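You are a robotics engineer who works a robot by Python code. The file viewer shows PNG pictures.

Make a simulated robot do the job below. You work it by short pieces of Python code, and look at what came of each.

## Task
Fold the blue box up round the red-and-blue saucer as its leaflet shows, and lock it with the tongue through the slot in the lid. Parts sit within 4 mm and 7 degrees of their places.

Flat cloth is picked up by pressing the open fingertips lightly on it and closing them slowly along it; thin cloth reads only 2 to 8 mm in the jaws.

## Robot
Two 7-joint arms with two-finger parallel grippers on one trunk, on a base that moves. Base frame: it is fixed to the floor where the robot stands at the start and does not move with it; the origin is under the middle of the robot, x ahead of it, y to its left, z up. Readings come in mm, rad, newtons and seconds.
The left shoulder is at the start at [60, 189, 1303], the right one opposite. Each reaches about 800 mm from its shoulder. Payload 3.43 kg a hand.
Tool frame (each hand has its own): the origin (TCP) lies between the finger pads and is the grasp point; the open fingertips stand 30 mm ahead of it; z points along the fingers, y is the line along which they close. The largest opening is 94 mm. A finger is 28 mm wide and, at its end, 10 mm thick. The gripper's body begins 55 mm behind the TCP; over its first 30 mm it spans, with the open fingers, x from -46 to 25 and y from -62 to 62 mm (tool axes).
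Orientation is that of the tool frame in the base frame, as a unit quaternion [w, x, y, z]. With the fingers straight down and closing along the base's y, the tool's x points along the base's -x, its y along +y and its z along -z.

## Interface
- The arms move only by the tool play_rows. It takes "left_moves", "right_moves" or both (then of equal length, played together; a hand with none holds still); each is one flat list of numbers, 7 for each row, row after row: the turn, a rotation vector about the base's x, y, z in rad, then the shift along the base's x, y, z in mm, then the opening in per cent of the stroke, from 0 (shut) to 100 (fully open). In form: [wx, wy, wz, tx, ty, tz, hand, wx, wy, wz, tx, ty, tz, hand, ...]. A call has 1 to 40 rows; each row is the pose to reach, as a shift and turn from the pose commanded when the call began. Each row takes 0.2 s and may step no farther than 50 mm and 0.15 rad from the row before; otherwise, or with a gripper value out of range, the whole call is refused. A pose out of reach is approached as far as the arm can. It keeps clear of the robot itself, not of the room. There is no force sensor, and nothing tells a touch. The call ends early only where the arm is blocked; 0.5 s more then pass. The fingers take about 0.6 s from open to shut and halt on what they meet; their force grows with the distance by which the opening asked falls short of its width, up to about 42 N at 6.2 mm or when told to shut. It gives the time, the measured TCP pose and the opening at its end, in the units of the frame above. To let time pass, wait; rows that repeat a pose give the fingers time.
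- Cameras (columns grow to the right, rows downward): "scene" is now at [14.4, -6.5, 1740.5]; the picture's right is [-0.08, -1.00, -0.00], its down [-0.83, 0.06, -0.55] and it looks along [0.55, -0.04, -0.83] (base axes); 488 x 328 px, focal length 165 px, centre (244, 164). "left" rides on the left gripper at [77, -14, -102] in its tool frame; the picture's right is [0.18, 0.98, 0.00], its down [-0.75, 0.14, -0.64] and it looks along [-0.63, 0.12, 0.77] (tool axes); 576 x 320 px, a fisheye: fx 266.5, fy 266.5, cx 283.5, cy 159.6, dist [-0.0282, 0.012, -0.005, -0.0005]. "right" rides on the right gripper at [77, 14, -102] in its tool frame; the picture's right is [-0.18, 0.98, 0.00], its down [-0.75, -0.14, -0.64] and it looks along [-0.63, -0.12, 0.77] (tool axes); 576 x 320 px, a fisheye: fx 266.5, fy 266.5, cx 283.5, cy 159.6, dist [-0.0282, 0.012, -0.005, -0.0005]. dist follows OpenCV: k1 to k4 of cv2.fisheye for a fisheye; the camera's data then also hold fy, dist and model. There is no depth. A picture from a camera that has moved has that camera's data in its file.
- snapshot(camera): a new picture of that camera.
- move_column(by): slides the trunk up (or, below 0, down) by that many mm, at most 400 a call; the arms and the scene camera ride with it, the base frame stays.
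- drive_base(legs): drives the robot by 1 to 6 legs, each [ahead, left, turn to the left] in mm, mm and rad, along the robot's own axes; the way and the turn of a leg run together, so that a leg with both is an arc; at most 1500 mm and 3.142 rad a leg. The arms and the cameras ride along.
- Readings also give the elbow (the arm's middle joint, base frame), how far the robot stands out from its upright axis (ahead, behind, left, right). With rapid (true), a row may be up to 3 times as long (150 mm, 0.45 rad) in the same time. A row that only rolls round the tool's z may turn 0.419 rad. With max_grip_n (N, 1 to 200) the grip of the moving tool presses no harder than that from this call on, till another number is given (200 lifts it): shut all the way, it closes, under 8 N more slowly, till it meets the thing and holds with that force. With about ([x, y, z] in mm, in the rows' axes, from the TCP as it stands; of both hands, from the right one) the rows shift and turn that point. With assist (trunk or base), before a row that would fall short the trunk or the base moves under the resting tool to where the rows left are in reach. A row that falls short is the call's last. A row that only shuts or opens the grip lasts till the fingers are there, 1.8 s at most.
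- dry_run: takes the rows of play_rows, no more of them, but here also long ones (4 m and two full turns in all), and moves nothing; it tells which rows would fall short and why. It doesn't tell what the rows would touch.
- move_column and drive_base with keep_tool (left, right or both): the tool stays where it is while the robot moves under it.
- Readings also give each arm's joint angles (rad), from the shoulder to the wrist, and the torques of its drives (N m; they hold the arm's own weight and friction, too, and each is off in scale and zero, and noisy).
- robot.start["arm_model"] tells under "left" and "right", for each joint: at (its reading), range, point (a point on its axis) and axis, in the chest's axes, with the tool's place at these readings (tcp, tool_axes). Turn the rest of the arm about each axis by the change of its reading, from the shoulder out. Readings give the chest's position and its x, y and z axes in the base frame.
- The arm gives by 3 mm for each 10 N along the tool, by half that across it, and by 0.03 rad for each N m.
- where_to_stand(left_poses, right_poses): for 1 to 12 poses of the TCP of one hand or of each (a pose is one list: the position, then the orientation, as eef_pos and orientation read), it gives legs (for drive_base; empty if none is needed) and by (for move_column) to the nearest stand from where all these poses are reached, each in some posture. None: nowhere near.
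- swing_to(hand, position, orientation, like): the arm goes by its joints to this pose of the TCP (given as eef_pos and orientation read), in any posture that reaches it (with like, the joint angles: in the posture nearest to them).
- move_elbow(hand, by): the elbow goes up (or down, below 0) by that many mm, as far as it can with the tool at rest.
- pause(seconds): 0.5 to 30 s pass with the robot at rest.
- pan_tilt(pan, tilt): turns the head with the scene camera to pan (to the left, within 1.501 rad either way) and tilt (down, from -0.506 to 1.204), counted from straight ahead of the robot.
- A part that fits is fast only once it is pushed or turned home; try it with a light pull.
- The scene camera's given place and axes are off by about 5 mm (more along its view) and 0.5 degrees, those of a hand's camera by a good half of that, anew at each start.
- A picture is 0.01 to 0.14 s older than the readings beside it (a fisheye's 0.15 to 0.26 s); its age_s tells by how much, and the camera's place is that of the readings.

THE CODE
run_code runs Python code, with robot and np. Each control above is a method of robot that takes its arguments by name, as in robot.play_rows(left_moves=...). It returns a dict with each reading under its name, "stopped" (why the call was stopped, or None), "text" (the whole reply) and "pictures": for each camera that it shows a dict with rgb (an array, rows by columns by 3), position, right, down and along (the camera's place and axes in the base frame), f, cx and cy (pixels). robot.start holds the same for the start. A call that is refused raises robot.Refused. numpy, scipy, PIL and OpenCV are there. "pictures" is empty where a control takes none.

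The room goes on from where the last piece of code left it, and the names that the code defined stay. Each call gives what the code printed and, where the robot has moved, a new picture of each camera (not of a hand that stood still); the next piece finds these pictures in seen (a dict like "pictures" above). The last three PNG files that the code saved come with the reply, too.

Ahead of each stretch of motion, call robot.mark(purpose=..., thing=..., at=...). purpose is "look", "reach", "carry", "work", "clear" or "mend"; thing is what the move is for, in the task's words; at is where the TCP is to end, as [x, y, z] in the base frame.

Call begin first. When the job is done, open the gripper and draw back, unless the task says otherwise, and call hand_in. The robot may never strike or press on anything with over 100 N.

Request:
begin()

```text
The code runs in /workdir/runs/start0.
time: 0.0
left_eef_pos: [343.8, 70.0, 1097.4]
left_orientation: [0.0, 0.0, 1.0, -0.001]
left_gripper_width: 93.9
left_joint angles: [-0.394, 0.319, 0.422, 2.061, 0.002, 0.337, 0.393]
left_joint torques: [0.51, -8.62, -7.78, -1.88, -0.08, -0.08, -0.05]
left_elbow: [227.7, 121.3, 1547.1]
right_eef_pos: [335.7, -242.2, 1158.0]
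right_orientation: [-0.001, 0.001, 1.0, 0.0]
right_gripper_width: 93.8
right_joint angles: [0.192, 0.124, 0.346, 2.187, 0.0, 0.485, -0.192]
right_joint torques: [0.02, -4.49, -7.13, -2.69, -0.08, 0.04, -0.03]
right_elbow: [180.0, -211.7, 1586.3]
trunk travel left (down, up): [-875.0, 115.0]
robot x, y, heading: [-2.9, -2.2, -0.001]
stands out: [394.0, 230.0, 274.0, 305.0]
chest position: [0.4, -0.9, 1302.2]
chest axes: [[1.0, 0.0, -0.0011], [0.0, 1.0, 0.0005], [0.0011, -0.0005, 1.0]]
head pan, tilt: [-0.077, 0.983]
at 0 s; pictures: scene, right, left
```

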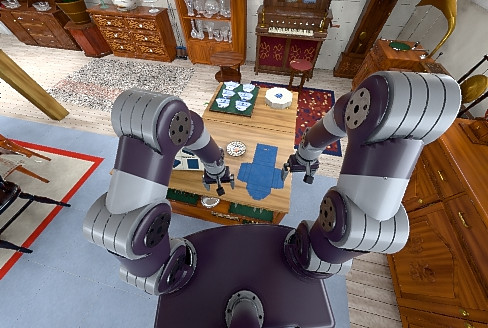

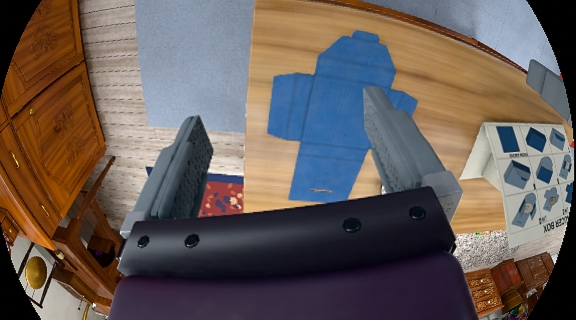

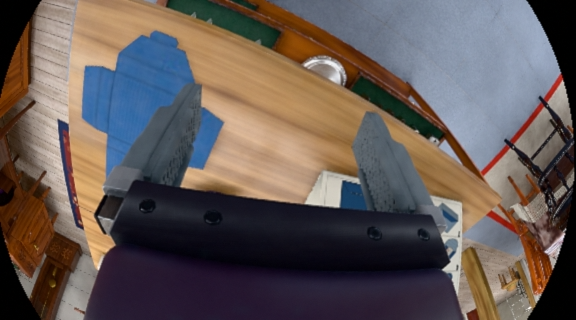

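```python
import cv2, json
from PIL import Image
S=robot.start
print(S.keys())
for k,p in S['pictures'].items():
    print(k,{a:(b if a!='rgb' else b.shape) for a,b in p.items()})
print(S['arm_model'])
def big(rgb,box,s,name):
    x0,y0,x1,y1=box
    Image.fromarray(rgb[y0:y1,x0:x1]).resize((int((x1-x0)*s),int((y1-y0)*s)),Image.BICUBIC).save(name)
big(S['pictures']['scene']['rgb'],(150,60,330,240),6,'a.png')
big(S['pictures']['right']['rgb'],(240,0,576,260),4,'b.png')
big(S['pictures']['left']['rgb'],(50,0,500,300),3,'c.png')
```

```text
dict_keys(['stopped', 'text', 'time', 'left_eef_pos', 'left_orientation', 'left_gripper_width', 'left_joint angles', 'left_joint torques', 'left_elbow', 'right_eef_pos', 'right_orientation', 'right_gripper_width', 'right_joint angles', 'right_joint torques', 'right_elbow', 'trunk travel left (down, up)', 'robot x, y, heading', 'stands out', 'chest position', 'chest axes', 'head pan, tilt', 'pictures', 'arm_model'])
scene {'position': array([  14.4,   -6.5, 1740.5]), 'right': array([-7.660e-02, -9.971e-01, -4.000e-04]), 'down': array([-0.8304,  0.064 , -0.5534]), 'along': array([ 0.5518, -0.042 , -0.8329]), 'f': 164.9, 'cx': 244.0, 'cy': 164.0, 'age_s': 0.028, 'rgb': (328, 488, 3)}
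right {'position': array([ 258.1, -228.6, 1259.5]), 'right': array([ 1.858e-01,  9.826e-01, -6.000e-04]), 'down': array([ 0.7552, -0.1423,  0.6399]), 'along': array([ 0.6286, -0.1193, -0.7685]), 'f': 266.5, 'cx': 283.5, 'cy': 159.6, 'fy': 266.5, 'dist': array([-0.0282,  0.012 , -0.005 , -0.0005]), 'model': 'fisheye', 'age_s': 0.154, 'rgb': (320, 576, 3)}
left {'position': array([ 266.1,   56.5, 1199. ]), 'right': array([-0.1836,  0.983 , -0.0014]), 'down': array([0.7534, 0.1416, 0.6421]), 'along': array([ 0.6314,  0.1168, -0.7666]), 'f': 266.5, 'cx': 283.5, 'cy': 159.6, 'fy': 266.5, 'dist': array([-0.0282,  0.012 , -0.005 , -0.0005]), 'model': 'fisheye', 'age_s': 0.21, 'rgb': (320, 576, 3)}
{'left': {'at': [-0.39427, 0.31887, 0.42185, 2.06123, 0.00192, 0.33737, 0.39235], 'range': [[-2.25147, 2.25147], [-0.31416, 2.70526], [-0.45379, 1.65806], [0.03491, 2.56563], [-2.86234, 2.86234], [-2.00713, 0.95993], [-3.00197, 3.00197]], 'point': [[58.6, 189.4, -99.6], [58.5, 189.5, 0.4], [104.3, 170.5, 151.2], [226.7, 119.5, 245.1], [283.6, 95.8, 175.1], [340.4, 72.2, 1.8], [340.6, 72.1, -68.2]], 'axis': [[-0.0011, 0.0005, 1.0], [0.3841, 0.9233, 0.0], [0.3841, 0.9233, 0.0], [0.3841, 0.9233, 0.0], [-0.3086, 0.1284, 0.9425], [0.3825, 0.924, -0.0007], [-0.0029, 0.0019, 1.0]], 'slides': [False, False, False, False, False, False, False], 'tcp': [341.0, 71.8, -203.2], 'tool_axes': [[-1.0, 0.0002, -0.0029], [0.0002, 1.0, -0.0019], [0.0029, -0.0019, -1.0]]}, 'right': {'at': [0.19129, 0.12444, 0.34575, 2.18655, -0.00017, 0.48503, -0.19129], 'range': [[-2.25147, 2.25147], [-0.31416, 2.70526], [-0.45379, 1.65806], [0.03491, 2.56563], [-2.86234, 2.86234], [-2.00713, 0.95993], [-3.00197, 3.00197]], 'point': [[58.6, -188.2, -99.4], [58.5, -188.2, 0.6], [77.7, -191.8, 158.1], [178.5, -211.3, 284.1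], [248.3, -224.9, 223.8], [332.7, -241.3, 61.1], [332.7, -241.3, -8.9]], 'axis': [[0.0011, -0.0005, -1.0], [0.1902, 0.9817, -0.0003], [0.1902, 0.9817, -0.0003], [0.1902, 0.9817, -0.0003], [0.4587, -0.0891, -0.8841], [0.1901, 0.9818, -0.0004], [0.001, -0.0005, -1.0]], 'slides': [False, False, False, False, False, False, False], 'tcp': [332.9, -241.4, -143.9], 'tool_axes': [[-1.0, 0.0, -0.001], [0.0, 1.0, -0.0005], [0.001, -0.0005, -1.0]]}}
at 0 s; pictures: a.png, b.png, c.png
```

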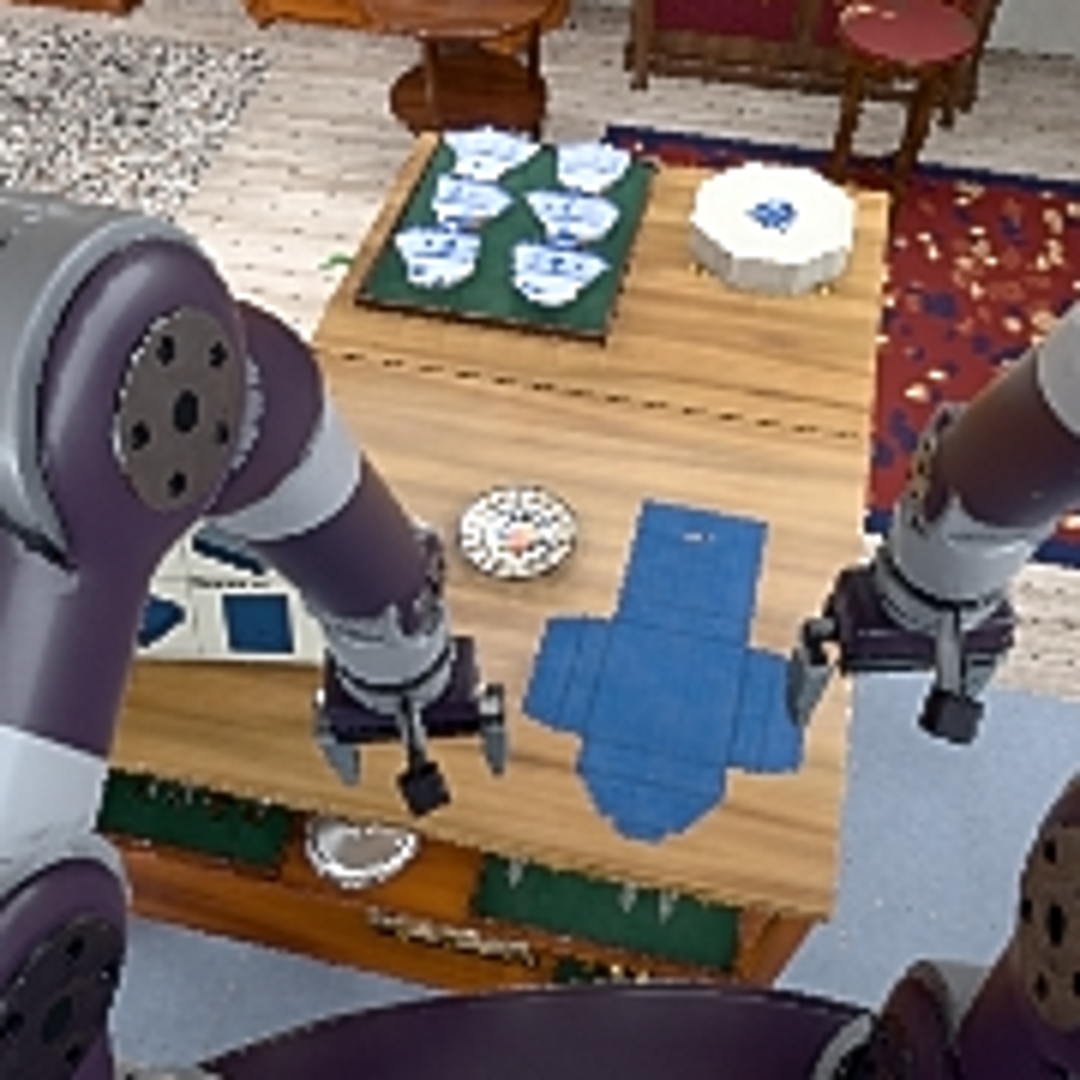

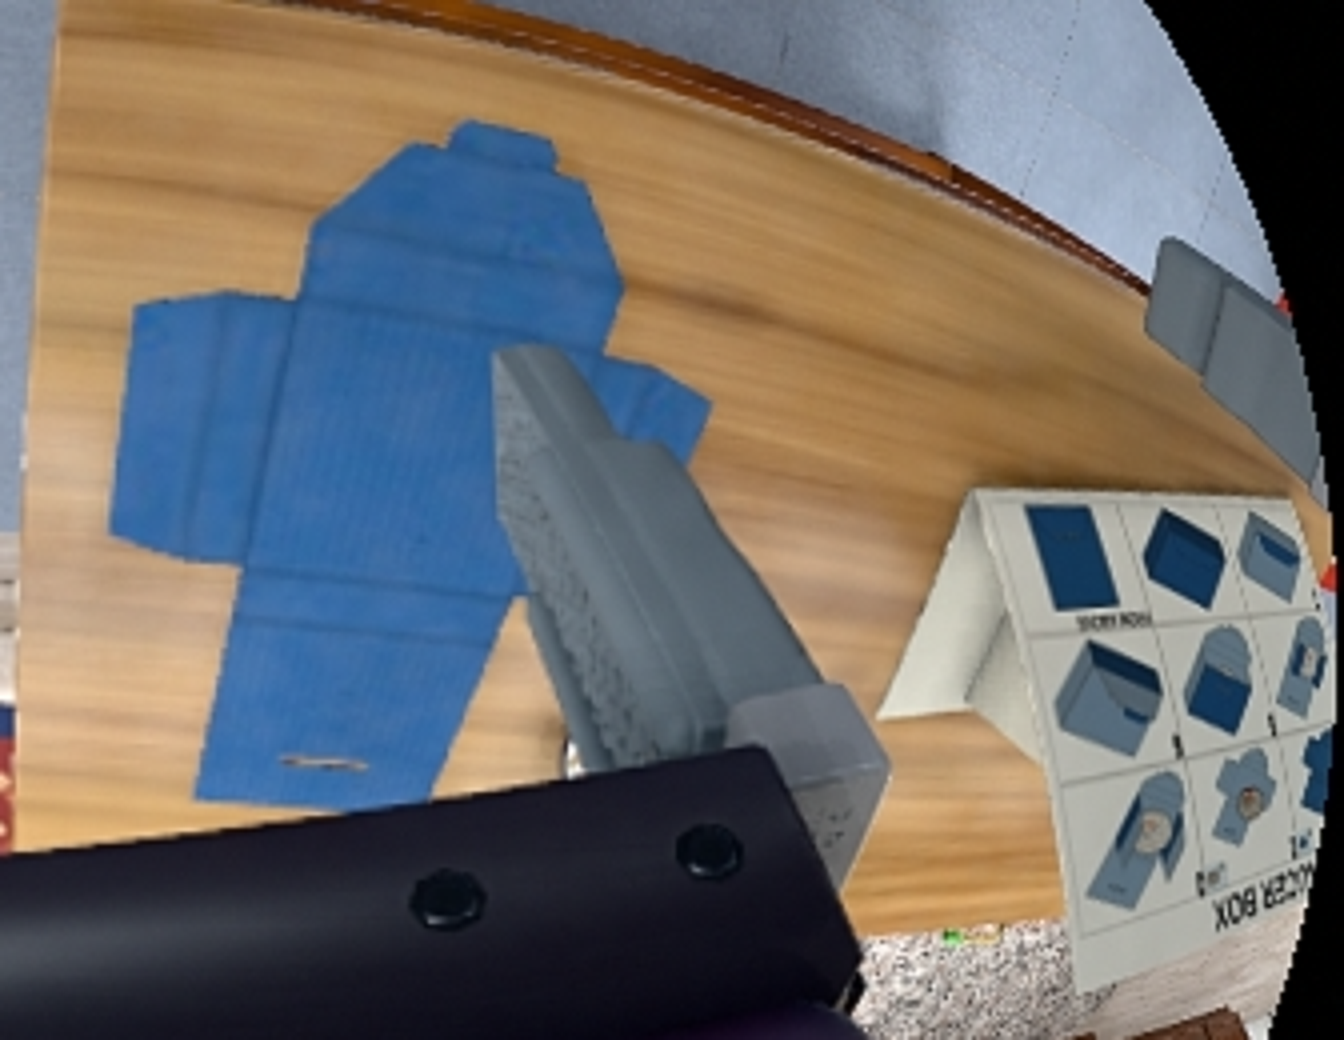

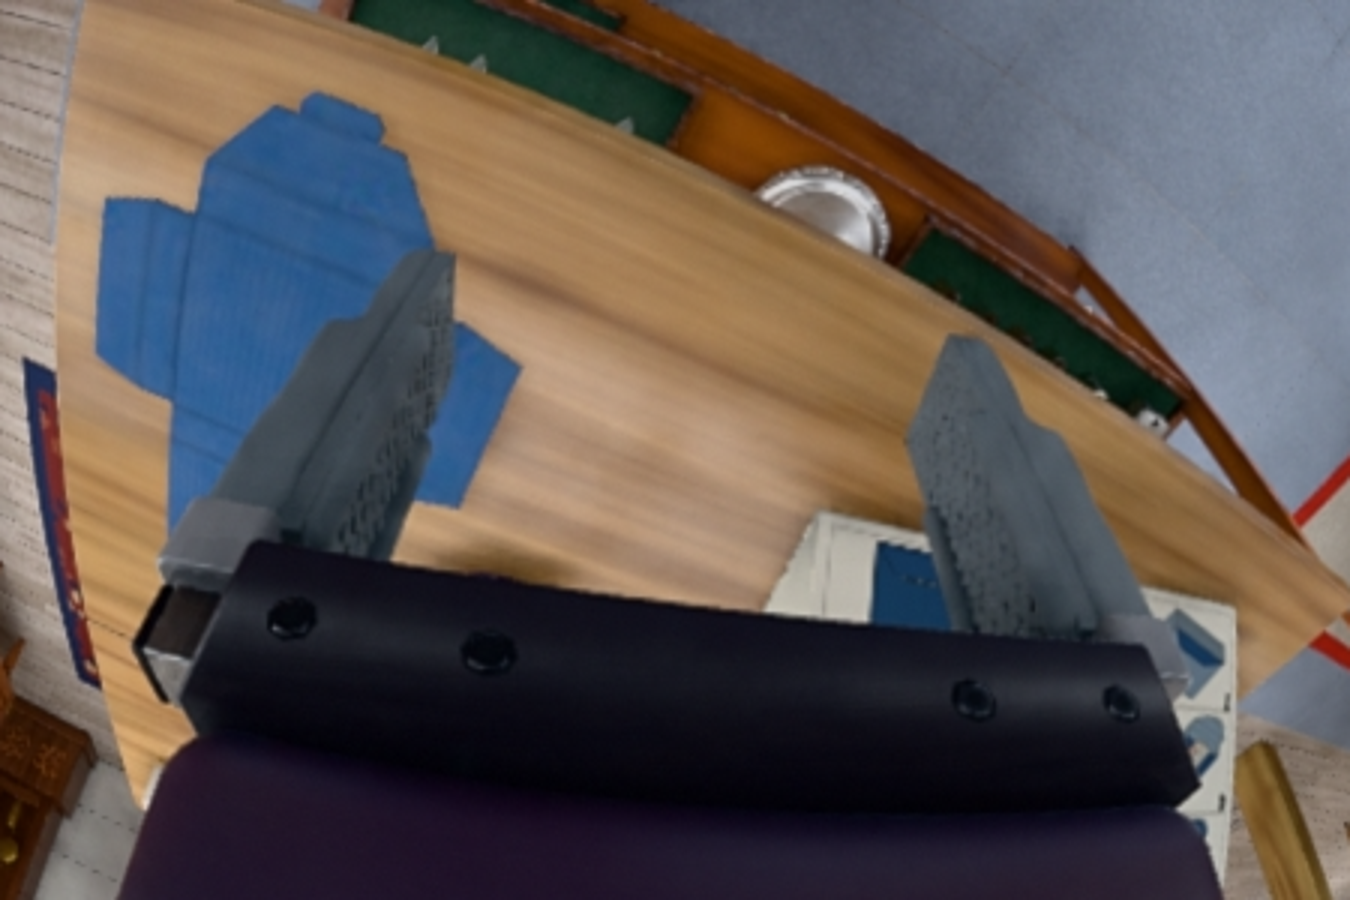

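```python
from scipy.spatial.transform import Rotation as Rot
def ray(p,uv):
    uv=np.atleast_2d(np.array(uv,float))
    if p.get('model')=='fisheye':
        K=np.array([[p['f'],0,p['cx']],[0,p['fy'],p['cy']],[0,0,1]])
        x=(uv[:,0]-p['cx'])/p['f']; y=(uv[:,1]-p['cy'])/p['fy']
        td=np.hypot(x,y); th=td.copy(); k=p['dist']
        for i in range(20):
            f=th*(1+k[0]*th**2+k[1]*th**4+k[2]*th**6+k[3]*th**8)-td
            df=1+3*k[0]*th**2+5*k[1]*th**4+7*k[2]*th**6+9*k[3]*th**8
            th=th-f/df
        s=np.sin(th)/np.maximum(td,1e-9)
        c=np.c_[x*s,y*s,np.cos(th)]
    else:
        c=np.c_[(uv[:,0]-p['cx'])/p['f'],(uv[:,1]-p['cy'])/p['f'],np.ones(len(uv))]
    d=c@np.array([p['right'],p['down'],p['along']])
    return d/np.linalg.norm(d,axis=1)[:,None]
def proj(p,P):
    P=np.atleast_2d(np.array(P,float))
    c=(P-p['position'])@np.array([p['right'],p['down'],p['along']]).T
    if p.get('model')=='fisheye':
        r=np.hypot(c[:,0],c[:,1]); th=np.arctan2(r,c[:,2]); k=p['dist']
        td=th*(1+k[0]*th**2+k[1]*th**4+k[2]*th**6+k[3]*th**8)
        s=td/np.maximum(r,1e-9)
        return np.c_[p['cx']+p['f']*c[:,0]*s,p['cy']+p['fy']*c[:,1]*s]
    return np.c_[p['cx']+p['f']*c[:,0]/c[:,2],p['cy']+p['f']*c[:,1]/c[:,2]]
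def onz(p,uv,z):
    d=ray(p,uv); t=(z-p['position'][2])/d[:,2]
    return p['position']+d*t[:,None]
def tri(*pairs):
    A=np.zeros((3,3));b=np.zeros(3)
    for p,uv in pairs:
        d=ray(p,uv)[0];M=np.eye(3)-np.outer(d,d);A+=M;b+=M@p['position']
    X=np.linalg.solve(A,b)
    return X,[float(np.linalg.norm(proj(p,X)[0]-np.array(uv))) for p,uv in pairs]
def rect(p,O,U,V,w,h,s):
    # image: columns along U, rows along V, s px/mm
    u,v=np.meshgrid(np.arange(int(w*s))/s,np.arange(int(h*s))/s)
    P=np.array(O)+u[...,None]*np.array(U)+v[...,None]*np.array(V)
    uv=proj(p,P.reshape(-1,3)).reshape(P.shape[0],P.shape[1],2).astype(np.float32)
    return cv2.remap(p['rgb'],uv[...,0],uv[...,1],cv2.INTER_CUBIC)
np.set_printoptions(precision=1,suppress=True)
P0=S['pictures']
R=lambda x,y:((x+.5)/4+240-.5,(y+.5)/4-.5)
L=lambda x,y:((x+.5)/3+50-.5,(y+.5)/3-.5)
C=lambda x,y:((x+.5)/6+150-.5,(y+.5)/6+60-.5)
for r,l in [((133,305),(106,198)),((110,533),(97,353)),((711,403),(521,369)),((297,300),(194,212)),((243,567),(171,400)),((412,143),(279,104)),((585,181),(405,153)),((313,226),(206,160))]:
    print(tri((P0['right'],R(*r)),(P0['left'],L(*l))))
print('leaflet',tri((P0['right'],R(973,489)),(P0['left'],L(820,513))))
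print('leaflet',tri((P0['right'],R(1290,497)),(P0['left'],L(1236,606))))
print(tri((P0['right'],R(195,798)),(P0['scene'],C(767,522))))
im=P0['right']['rgb'][110:260,470:576][::-1,::-1]
Image.fromarray(im).resize((106*8,150*8),Image.LANCZOS).save('a.png')
```

```text
(array([ 430. , -280.4,  813.7]), [0.4903296411004409, 0.4876288686889427])
(array([ 547.6, -317.2,  814.1]), [0.07717105546495387, 0.0843458718565177])
(array([519.8,  -2.3, 814.2]), [0.23561259481496793, 0.27556011897389154])
(array([ 438. , -208.4,  816.7]), [0.16910586422715673, 0.1656535397663922])
(array([ 578.9, -254.3,  816.1]), [0.17330595230956647, 0.1654549994260556])
(array([ 373.5, -148.9,  812.3]), [0.10441008022007886, 0.10750059236025379])
(array([396.6, -72.9, 816.6]), [0.19047381301989227, 0.21635953944900943])
(array([ 405. , -196.6,  816.2]), [0.13939441123263108, 0.15057008549951775])
leaflet (array([594.3, 195.9, 816.1]), [0.2237458013649678, 0.26757161589140377])
leaflet (array([650.4, 633.7, 803.7]), [0.00995221325238764, 0.026156570630860358])
(array([ 783.4, -315.3,  785.5]), [0.16782154848633196, 0.07591308627162355])
at 0 s; pictures: a.png
```

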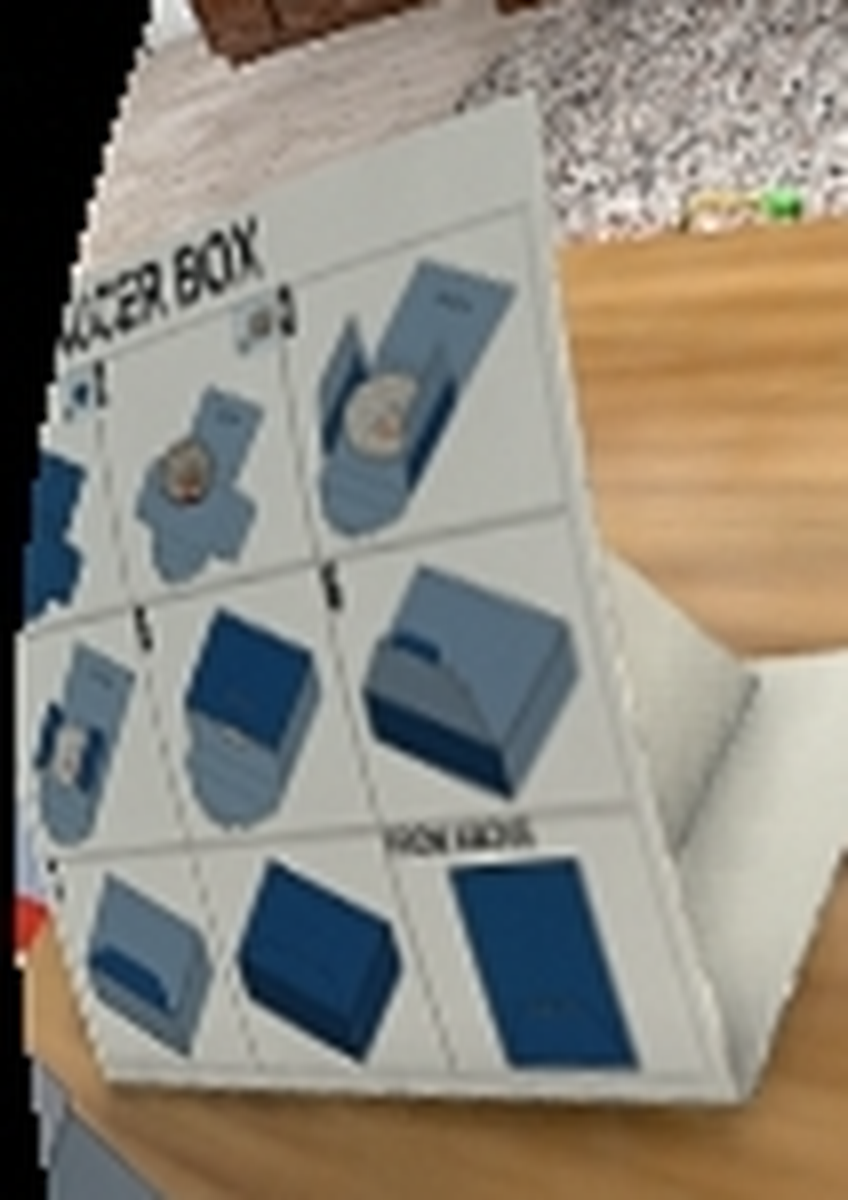

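```python
ZT=814.5
def top(p,x0,x1,y0,y1,s,z=None,grid=50):
    # image up = +x, right = -y
    im=rect(p,(x1,y1,ZT if z is None else z),(0,-1,0),(-1,0,0),y1-y0,x1-x0,s).copy()
    if grid:
        for x in range(int(np.ceil(x0/grid))*grid,int(x1)+1,grid):
            r=int((x1-x)*s); cv2.line(im,(0,r),(12,r),(255,255,255),1); cv2.putText(im,str(x),(14,r+4),0,0.4,(255,255,255),1)
        for y in range(int(np.ceil(y0/grid))*grid,int(y1)+1,grid):
            c=int((y1-y)*s); cv2.line(im,(c,0),(c,12),(255,255,255),1); cv2.putText(im,str(y),(c-14,24),0,0.4,(255,255,255),1)
    return im
for k,n in (('right','a'),('left','b'),('scene','c')):
    Image.fromarray(top(P0[k],300,850,-400,200,2)).save(n+'.png')
```

```text
at 0 s; pictures: a.png, b.png, c.png
```

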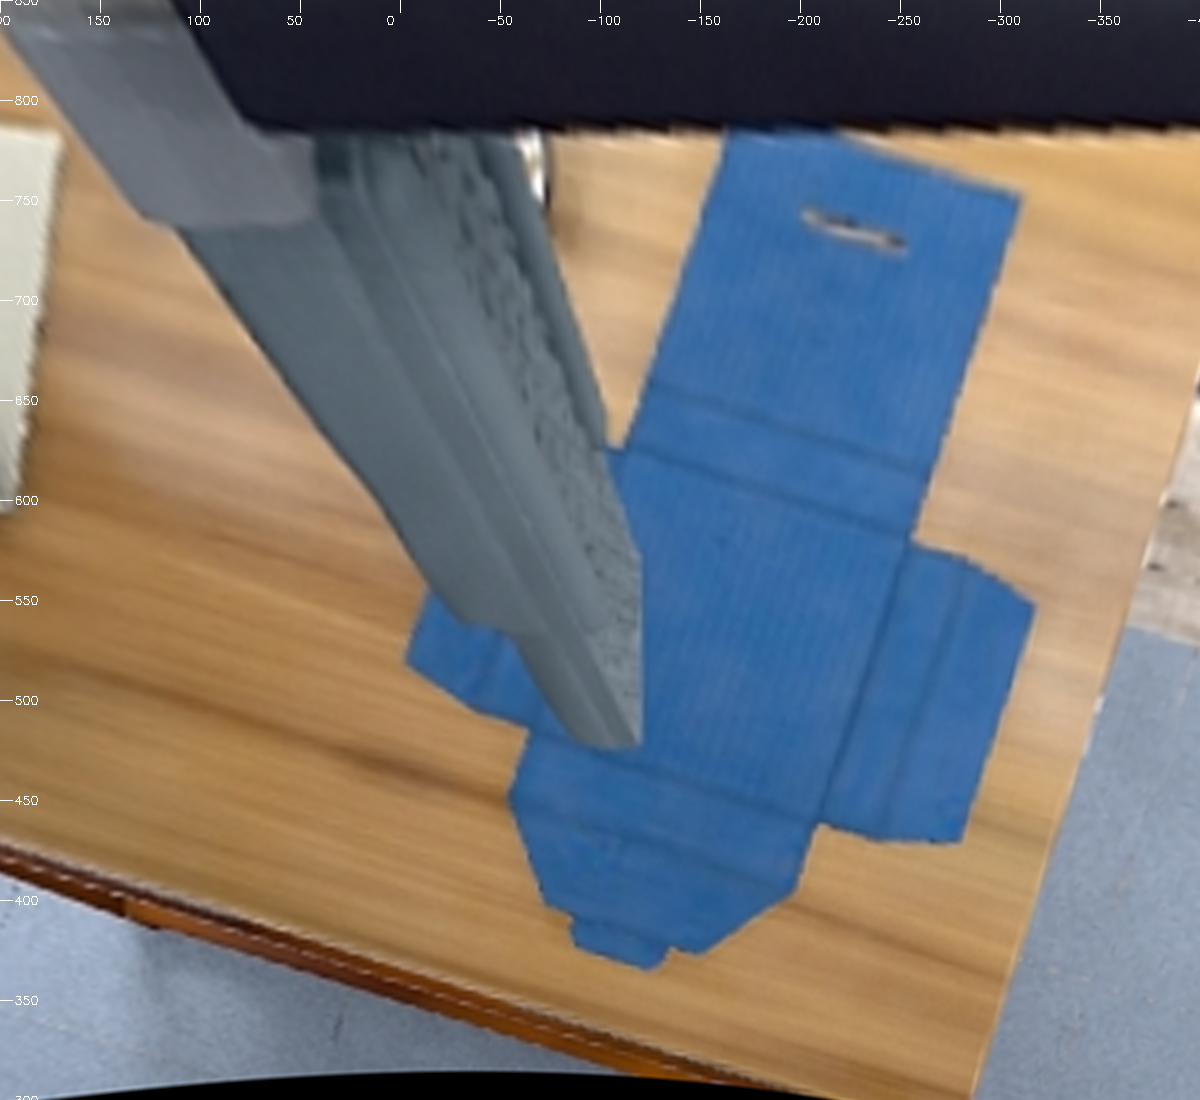

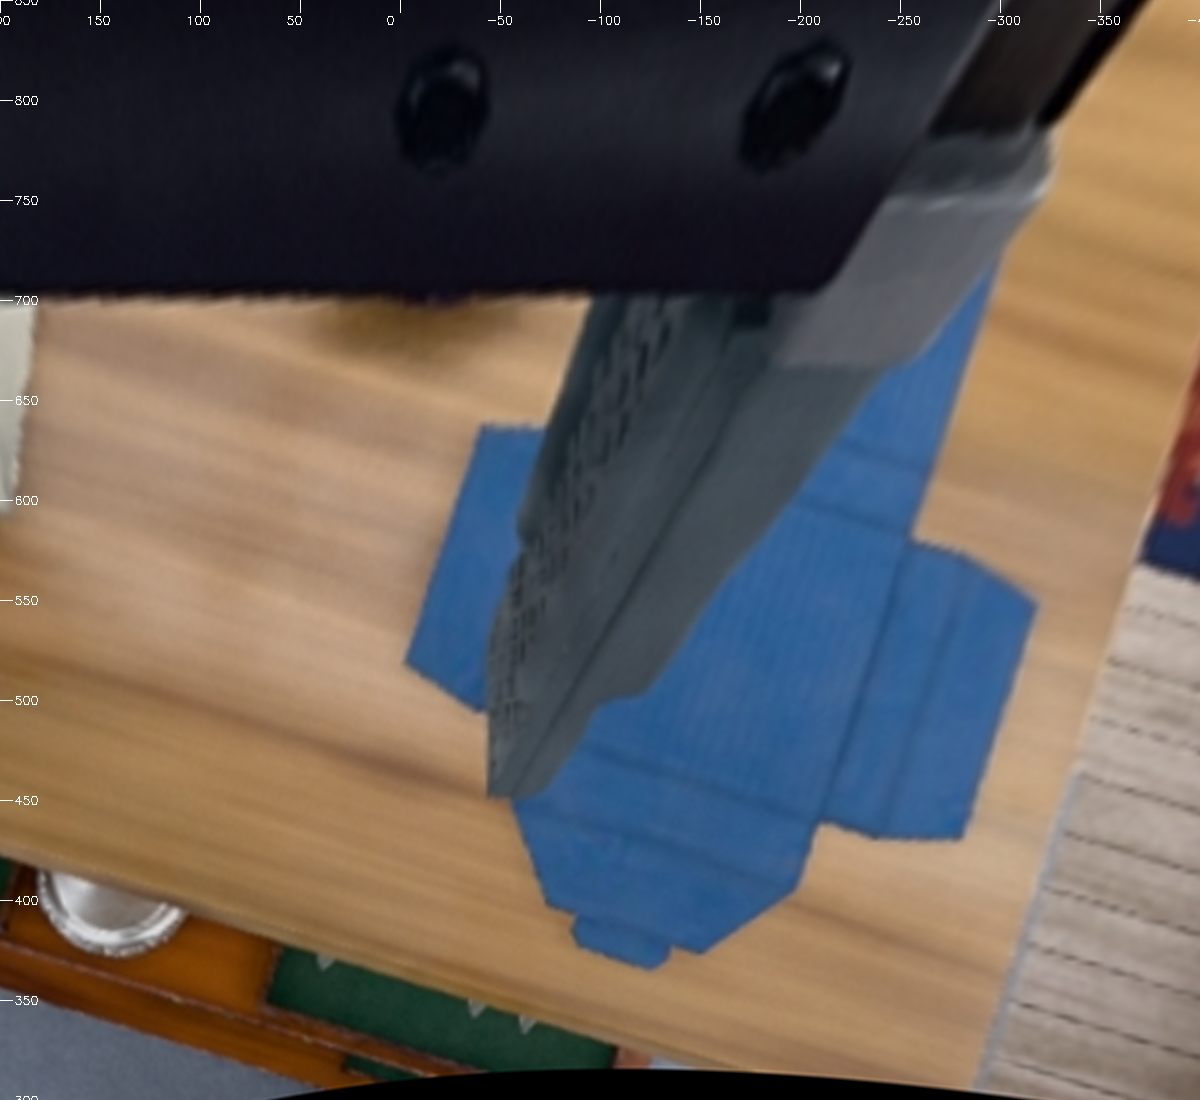

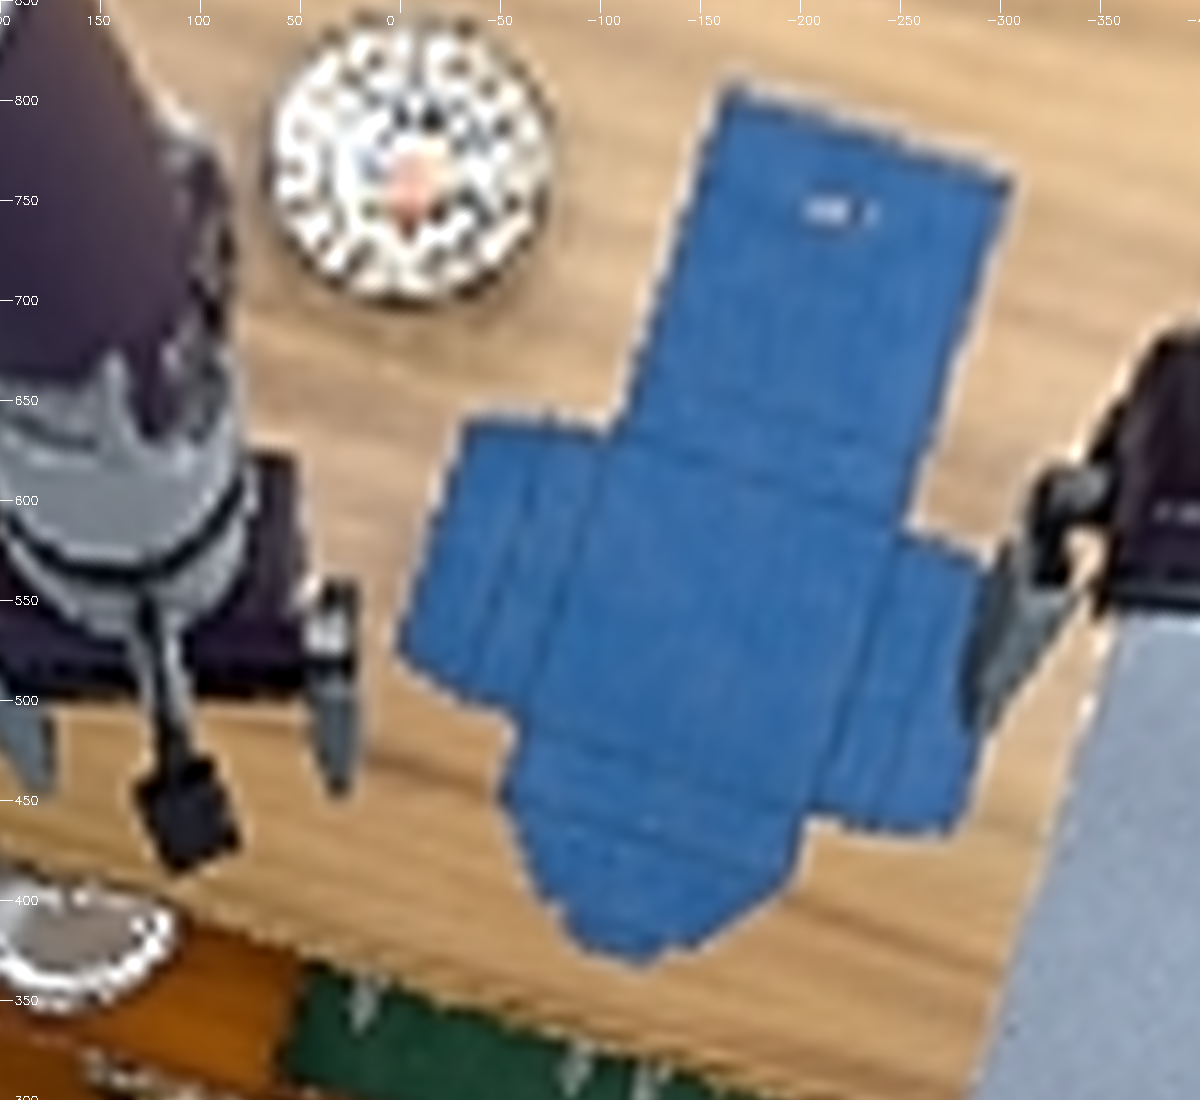

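```python
p=P0['right']
A=onz(p,R(973,489),ZT)[0];B=onz(p,R(1290,497),ZT)[0];Cb=onz(p,R(878,718),ZT)[0]
print(A,B,Cb)
mid=(A+Cb)/2
d=ray(p,R(1083,995))[0]
t=np.dot((mid-p['position'])[:2],d[:2])/np.dot(d[:2],d[:2]);T=p['position']+t*d;print(T)
U=(A-B);w=np.linalg.norm(U);U/=w;V=A-T;V-=U*(V@U);h=np.linalg.norm(V);V/=h
O=B-V*h
print(w,h,U,V)
Image.fromarray(rect(p,O-U*20-V*10,U,V,w+40,h+20,3)).save('a.png')
leaf=(O,U,V,w,h)
```

```text
[594.9 197.  814.5] [641.3 613.5 814.5] [783.1 172.3 814.5]
[ 712.9  156.4 1091.4]
419.07855654487025 302.5065962144841 [-0.1 -1.   0. ] [-0.4  0.  -0.9]
at 0 s; pictures: a.png
```

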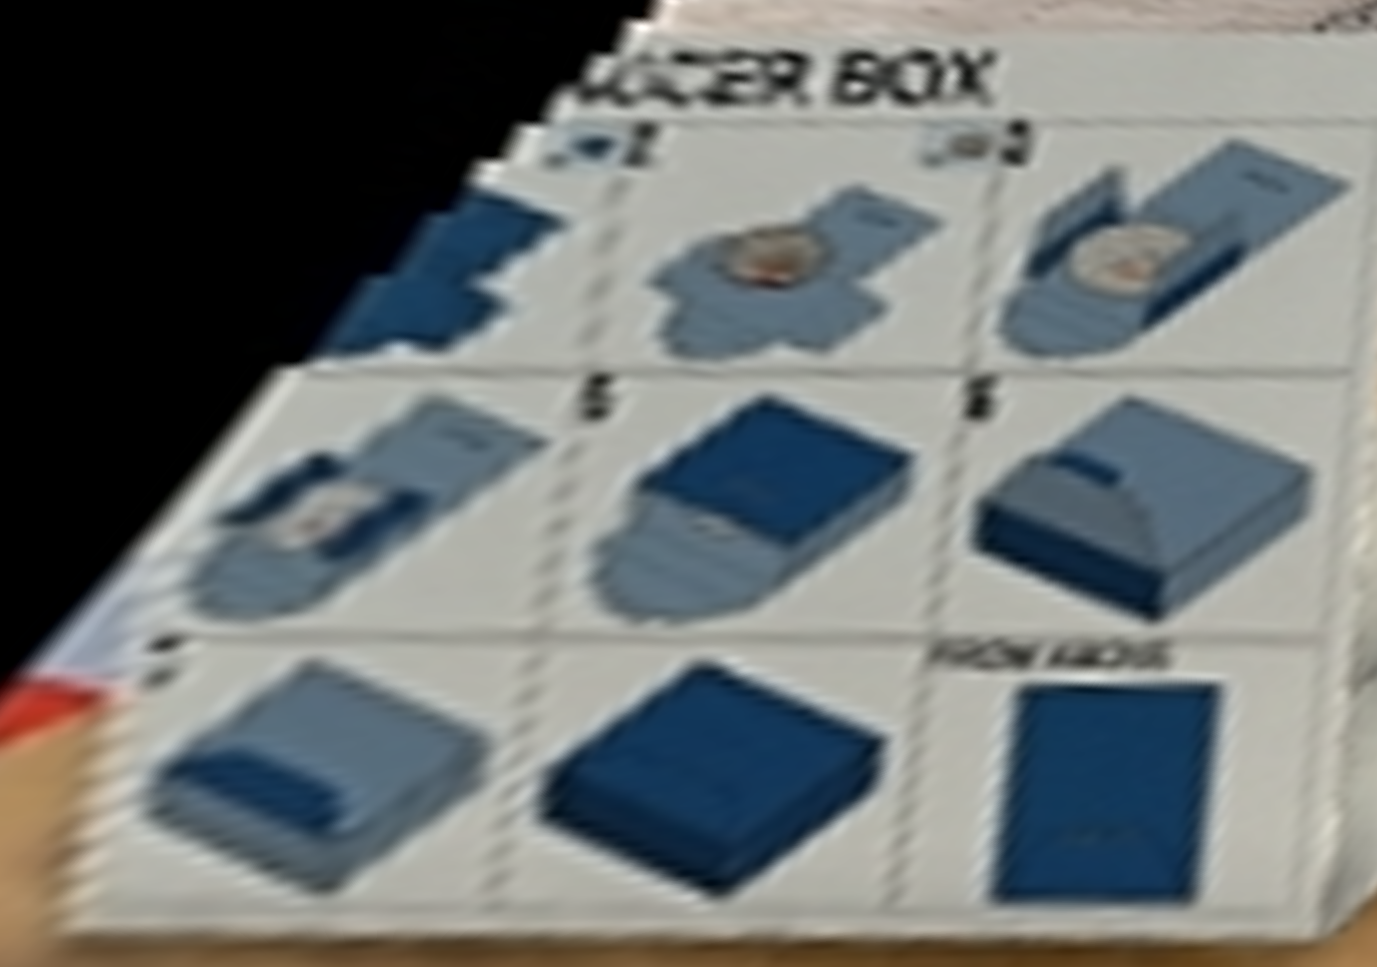

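```python
def qR(q): return Rot.from_quat([q[1],q[2],q[3],q[0]])
def Rq(r):
    x,y,z,w=r.as_quat(); return [w,x,y,z]
class Fr:
    def __init__(s,c,a,z=None): s.c=np.array([c[0],c[1],ZT if z is None else z]); s.a=a; s.u=np.array([np.cos(a),np.sin(a),0]); s.v=np.array([-np.sin(a),np.cos(a),0]); s.M=np.array([s.u,s.v,[0,0,1]]).T
    def W(s,P): return s.c+np.array(P,float)@s.M.T
    def B(s,P): return (np.array(P,float)-s.c)@s.M
    def D(s,d): return np.array(d,float)@s.M.T
def btop(p,F,u0,u1,v0,v1,s,h=0,step=10):
    im=rect(p,F.W((u1,v1,h)),-F.v,-F.u,v1-v0,u1-u0,s).copy()
    for x in range(int(np.ceil(u0/step))*step,int(u1)+1,step):
        r=int(round((u1-x)*s)); big_=x%(step*2)==0; cv2.line(im,(0,r),(12 if big_ else 6,r),(255,255,255),1)
        if big_: cv2.putText(im,str(x),(14,r+4),0,0.4,(255,255,255),1)
    for y in range(int(np.ceil(v0/step))*step,int(v1)+1,step):
        c=int(round((v1-y)*s)); big_=y%(step*2)==0; cv2.line(im,(c,0),(c,12 if big_ else 6),(255,255,255),1)
        if big_: cv2.putText(im,str(y),(c-14,24),0,0.4,(255,255,255),1)
    return im
F=Fr((532,-160.5),np.radians(-18.1))
Image.fromarray(btop(P0['right'],F,-190,270,-170,170,3)).save('a.png')
def overlay(p,lines,s=3,box=None,col=(255,255,0)):
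    H,W=p['rgb'].shape[:2]
    x0,y0,x1,y1=box or (0,0,W,H)
    im=cv2.resize(p['rgb'][y0:y1,x0:x1],None,fx=s,fy=s,interpolation=cv2.INTER_CUBIC)
    for ln in lines:
        ln=np.array(ln,float)
        pts=np.concatenate([np.linspace(a,b,12) for a,b in zip(ln[:-1],ln[1:])]) if len(ln)>1 else ln
        uv=(proj(p,pts)-[x0,y0]+.5)*s-.5
        if len(uv)==1: cv2.circle(im,tuple(int(round(a)) for a in uv[0]),3,col,1)
        else: cv2.polylines(im,[np.round(uv*16).astype(np.int32)],False,col,1,cv2.LINE_AA,4)
    return im
def fingerlines(pos,q,w):
    r=qR(q);out=[]
    for sg in(1,-1):
        y=sg*w/2
        out.append([(-14,y,-30),(-14,y,30),(14,y,30),(14,y,-30)])
        out.append([(14,y,30),(14,y+sg*10,30),(-14,y+sg*10,30),(-14,y,30)])
        out.append([(-14,y,0),(14,y,0)]);out.append([(0,y,0),(0,y,30)])
    return [np.array(pos)+r.apply(np.array(l,float)) for l in out]
Image.fromarray(overlay(P0['right'],fingerlines(S['right_eef_pos'],S['right_orientation'],94),4,(110,60,480,260))).save('b.png')
Image.fromarray(overlay(P0['left'],fingerlines(S['left_eef_pos'],S['left_orientation'],94),4,(90,60,460,260))).save('c.png')
```

```text
at 0 s; pictures: a.png, b.png, c.png
```

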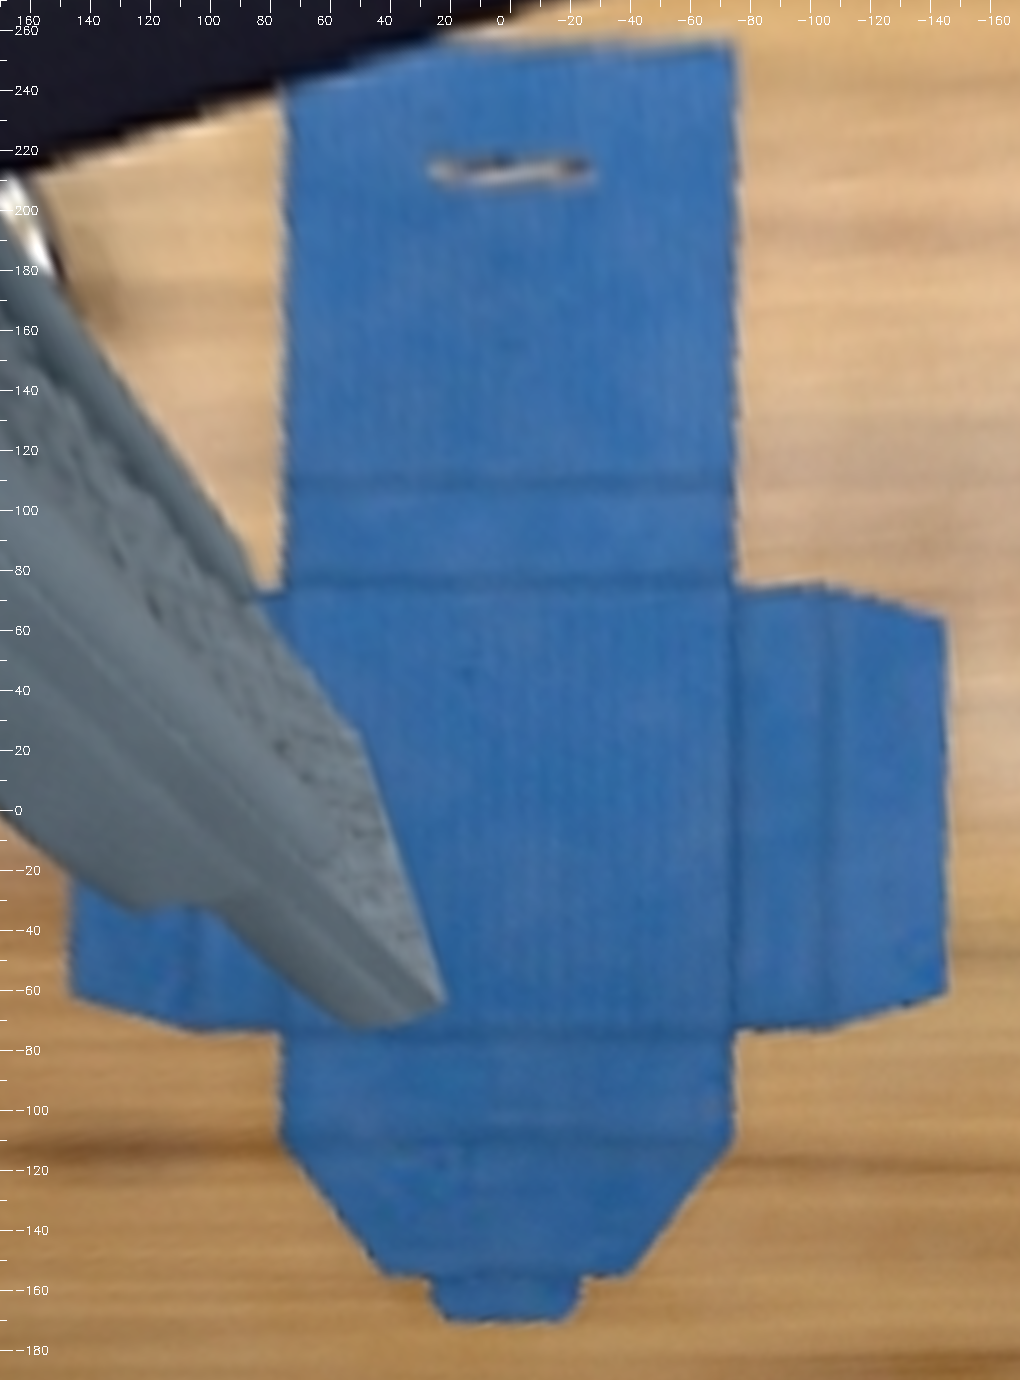

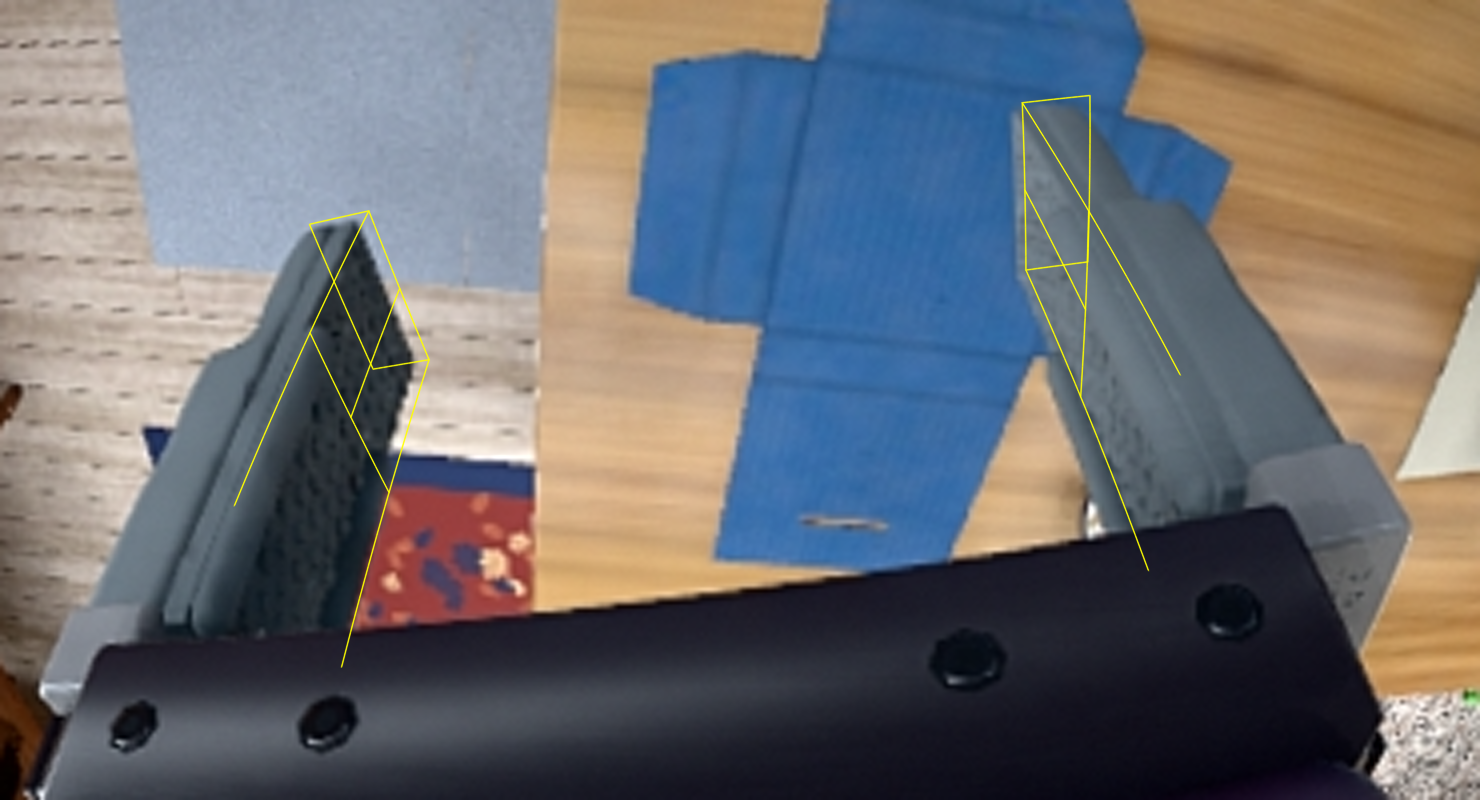

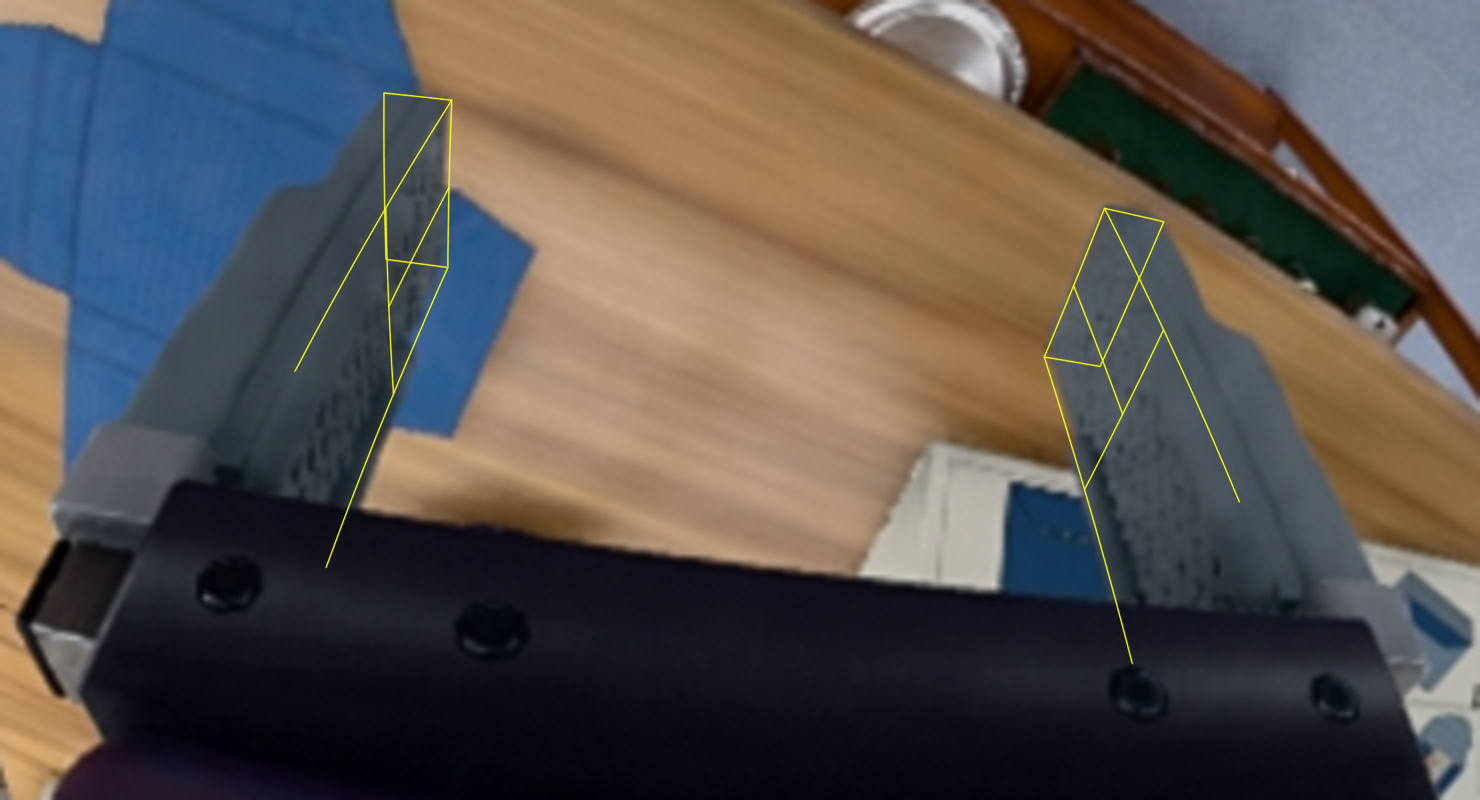

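```python
from scipy.optimize import least_squares
AM=S['arm_model']
def fk(side,q,chain=False):
    m=AM[side];Rm=np.eye(3);t=np.zeros(3);pts=[]
    for i in range(7):
        a=np.array(m['axis'][i]);a/=np.linalg.norm(a);p_=np.array(m['point'][i])
        pts.append(Rm@p_+t)
        r=Rot.from_rotvec(a*(q[i]-m['at'][i])).as_matrix()
        t=Rm@(p_-r@p_)+t;Rm=Rm@r
    P=Rm@np.array(m['tcp'])+t;O=Rm@np.array(m['tool_axes']).T
    return (P,O,np.array(pts)) if chain else (P,O)
def ik(side,P,r,chest,head,q0=None):
    Rz=Rot.from_euler('z',head).as_matrix()
    Pc=Rz.T@(np.array(P)-chest);Oc=Rz.T@r.as_matrix()
    m=AM[side];lo,hi=np.array(m['range']).T
    q0=np.array(m['at'] if q0 is None else q0)
    def f(q):
        p_,o=fk(side,q);return np.r_[p_-Pc,200*Rot.from_matrix(o@Oc.T).as_rotvec(),0.3*(q-q0)]
    s=least_squares(f,np.clip(q0,lo+.041,hi-.041),bounds=(lo+.04,hi-.04))
    return s.x,float(np.linalg.norm(s.fun[:6]))
def ori(z,x=None,y=None):
    z=np.array(z,float);z/=np.linalg.norm(z)
    if x is not None:
        x=np.array(x,float);x=x-z*(x@z);x/=np.linalg.norm(x);y=np.cross(z,x)
    else:
        y=np.array(y,float);y=y-z*(y@z);y/=np.linalg.norm(y);x=np.cross(y,z)
    return Rot.from_matrix(np.array([x,y,z]).T)
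dn=np.array([0,0,-1.])
for head in (0,F.a):
  for dz in (0,-100,-200,-300):
    out=[]
    for dist in (400,440,480,520,560,600):
        ch=np.array([0,0,1302+dz])
        P=F.W((dist-556,160,30))
        q,e=ik('left',P,ori(dn,x=F.v),ch,head)
        out.append(round(e))
    print(round(head,2),dz,out)
p=P0['right']
print('table edges',F.B(onz(p,[R(62,10),R(20,500),R(300,5),R(900,160),R(1130,290)],ZT)))
print(F.B([0,0,0]))
for du in (0,60,120,180):
    l=list(F.W((du,160,30)))+Rq(ori(dn,x=F.v)); r=list(F.W((du,-160,30)))+Rq(ori(dn,x=-F.v))
    try: print(du,robot.where_to_stand(left_poses=[l],right_poses=[r])['text'])
    except Exception as e: print(du,e)
```

```text
0 0 [0, 0, 0, 0, 18, 45]
0 -100 [0, 0, 0, 0, 3, 25]
0 -200 [0, 0, 0, 0, 8, 26]
0 -300 [0, 0, 0, 9, 24, 40]
-0.32 0 [0, 0, 0, 0, 0, 4]
-0.32 -100 [0, 0, 0, 0, 0, 0]
-0.32 -200 [0, 0, 0, 0, 0, 0]
-0.32 -300 [0, 0, 0, 0, 0, 15]
table edges [[-190.9 -189.6    0. ]
 [  48.7 -190.5    0. ]
 [-205.5  -95.6    0. ]
 [-216.3  205.9    0. ]
 [-210.3  420.5    0. ]]
[-555.5  -12.7 -814.5]
0 legs: [[75.0, 0.0, 0.0], [0.0, 0.0, -0.262]]
by: -100.0
60 legs: [[75.0, -75.0, 0.0], [0.0, 0.0, -0.262]]
by: -200.0
120 legs: [[375.0, -600.0, 0.0]]
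by: -100.0
180 legs: [[375.0, -600.0, 0.0]]
by: -200.0
at 0 s; pictures: scene
```

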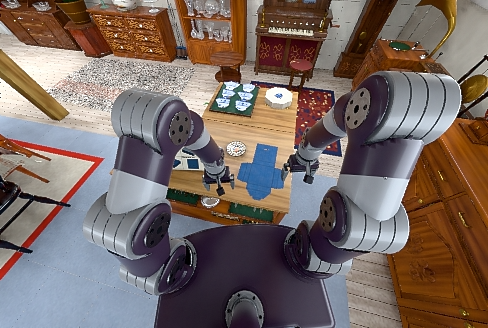

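```python
robot.mark(purpose="reach",thing="red-and-blue saucer",at=[690,20,850])
r1=robot.drive_base(legs=[[80,0,-0.316]]);print(r1['text'])
r1=robot.move_column(by=-130);print(r1['text'])
```

```text
time: 1.9
left_eef_pos: [426.4, -51.7, 1097.5]
left_orientation: [-0.001, 0.157, 0.988, 0.0]
left_gripper_width: 93.9
left_joint angles: [-0.394, 0.321, 0.422, 2.059, 0.002, 0.339, 0.393]
left_joint torques: [-0.09, -9.51, -7.7, -1.6, -0.16, -0.14, 0.0]
left_elbow: [329.1, 30.9, 1547.3]
right_eef_pos: [320.4, -347.3, 1158.3]
right_orientation: [-0.003, 0.158, 0.987, 0.001]
right_gripper_width: 93.8
right_joint angles: [0.19, 0.126, 0.346, 2.185, 0.0, 0.487, -0.19]
right_joint torques: [0.45, -4.86, -6.99, -2.24, -0.02, -0.03, -0.07]
right_elbow: [180.8, -269.0, 1585.7]
trunk travel left (down, up): [-875.0, 115.0]
robot x, y, heading: [72.6, -8.6, -0.31]
stands out: [396.0, 264.0, 274.0, 305.0]
chest position: [79.4, -13.3, 1303.5]
chest axes: [[0.9504, -0.311, -0.0019], [0.311, 0.9504, 0.0007], [0.0016, -0.0013, 1.0]]
head pan, tilt: [-0.077, 0.983]
time: 4.0
left_eef_pos: [425.6, -52.2, 968.6]
left_orientation: [0.0, 0.157, 0.988, 0.0]
left_gripper_width: 93.9
left_joint angles: [-0.393, 0.318, 0.426, 2.056, 0.002, 0.34, 0.391]
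left_joint torques: [-0.26, -8.26, -7.78, -2.04, -0.08, -0.14, 0.0]
left_elbow: [332.5, 32.7, 1419.1]
right_eef_pos: [320.0, -346.7, 1027.7]
right_orientation: [-0.002, 0.158, 0.987, 0.001]
right_gripper_width: 93.8
right_joint angles: [0.192, 0.126, 0.347, 2.182, 0.0, 0.489, -0.192]
right_joint torques: [-0.1, -4.27, -6.9, -2.7, -0.13, -0.05, -0.03]
right_elbow: [182.0, -271.4, 1458.3]
trunk travel left (down, up): [-745.0, 245.0]
robot x, y, heading: [72.6, -8.5, -0.31]
stands out: [395.0, 264.0, 274.0, 304.0]
chest position: [78.0, -12.8, 1172.5]
chest axes: [[0.9504, -0.311, -0.001], [0.311, 0.9504, 0.0004], [0.0009, -0.0007, 1.0]]
head pan, tilt: [-0.077, 0.983]
at 4 s; pictures: scene, right, left
```

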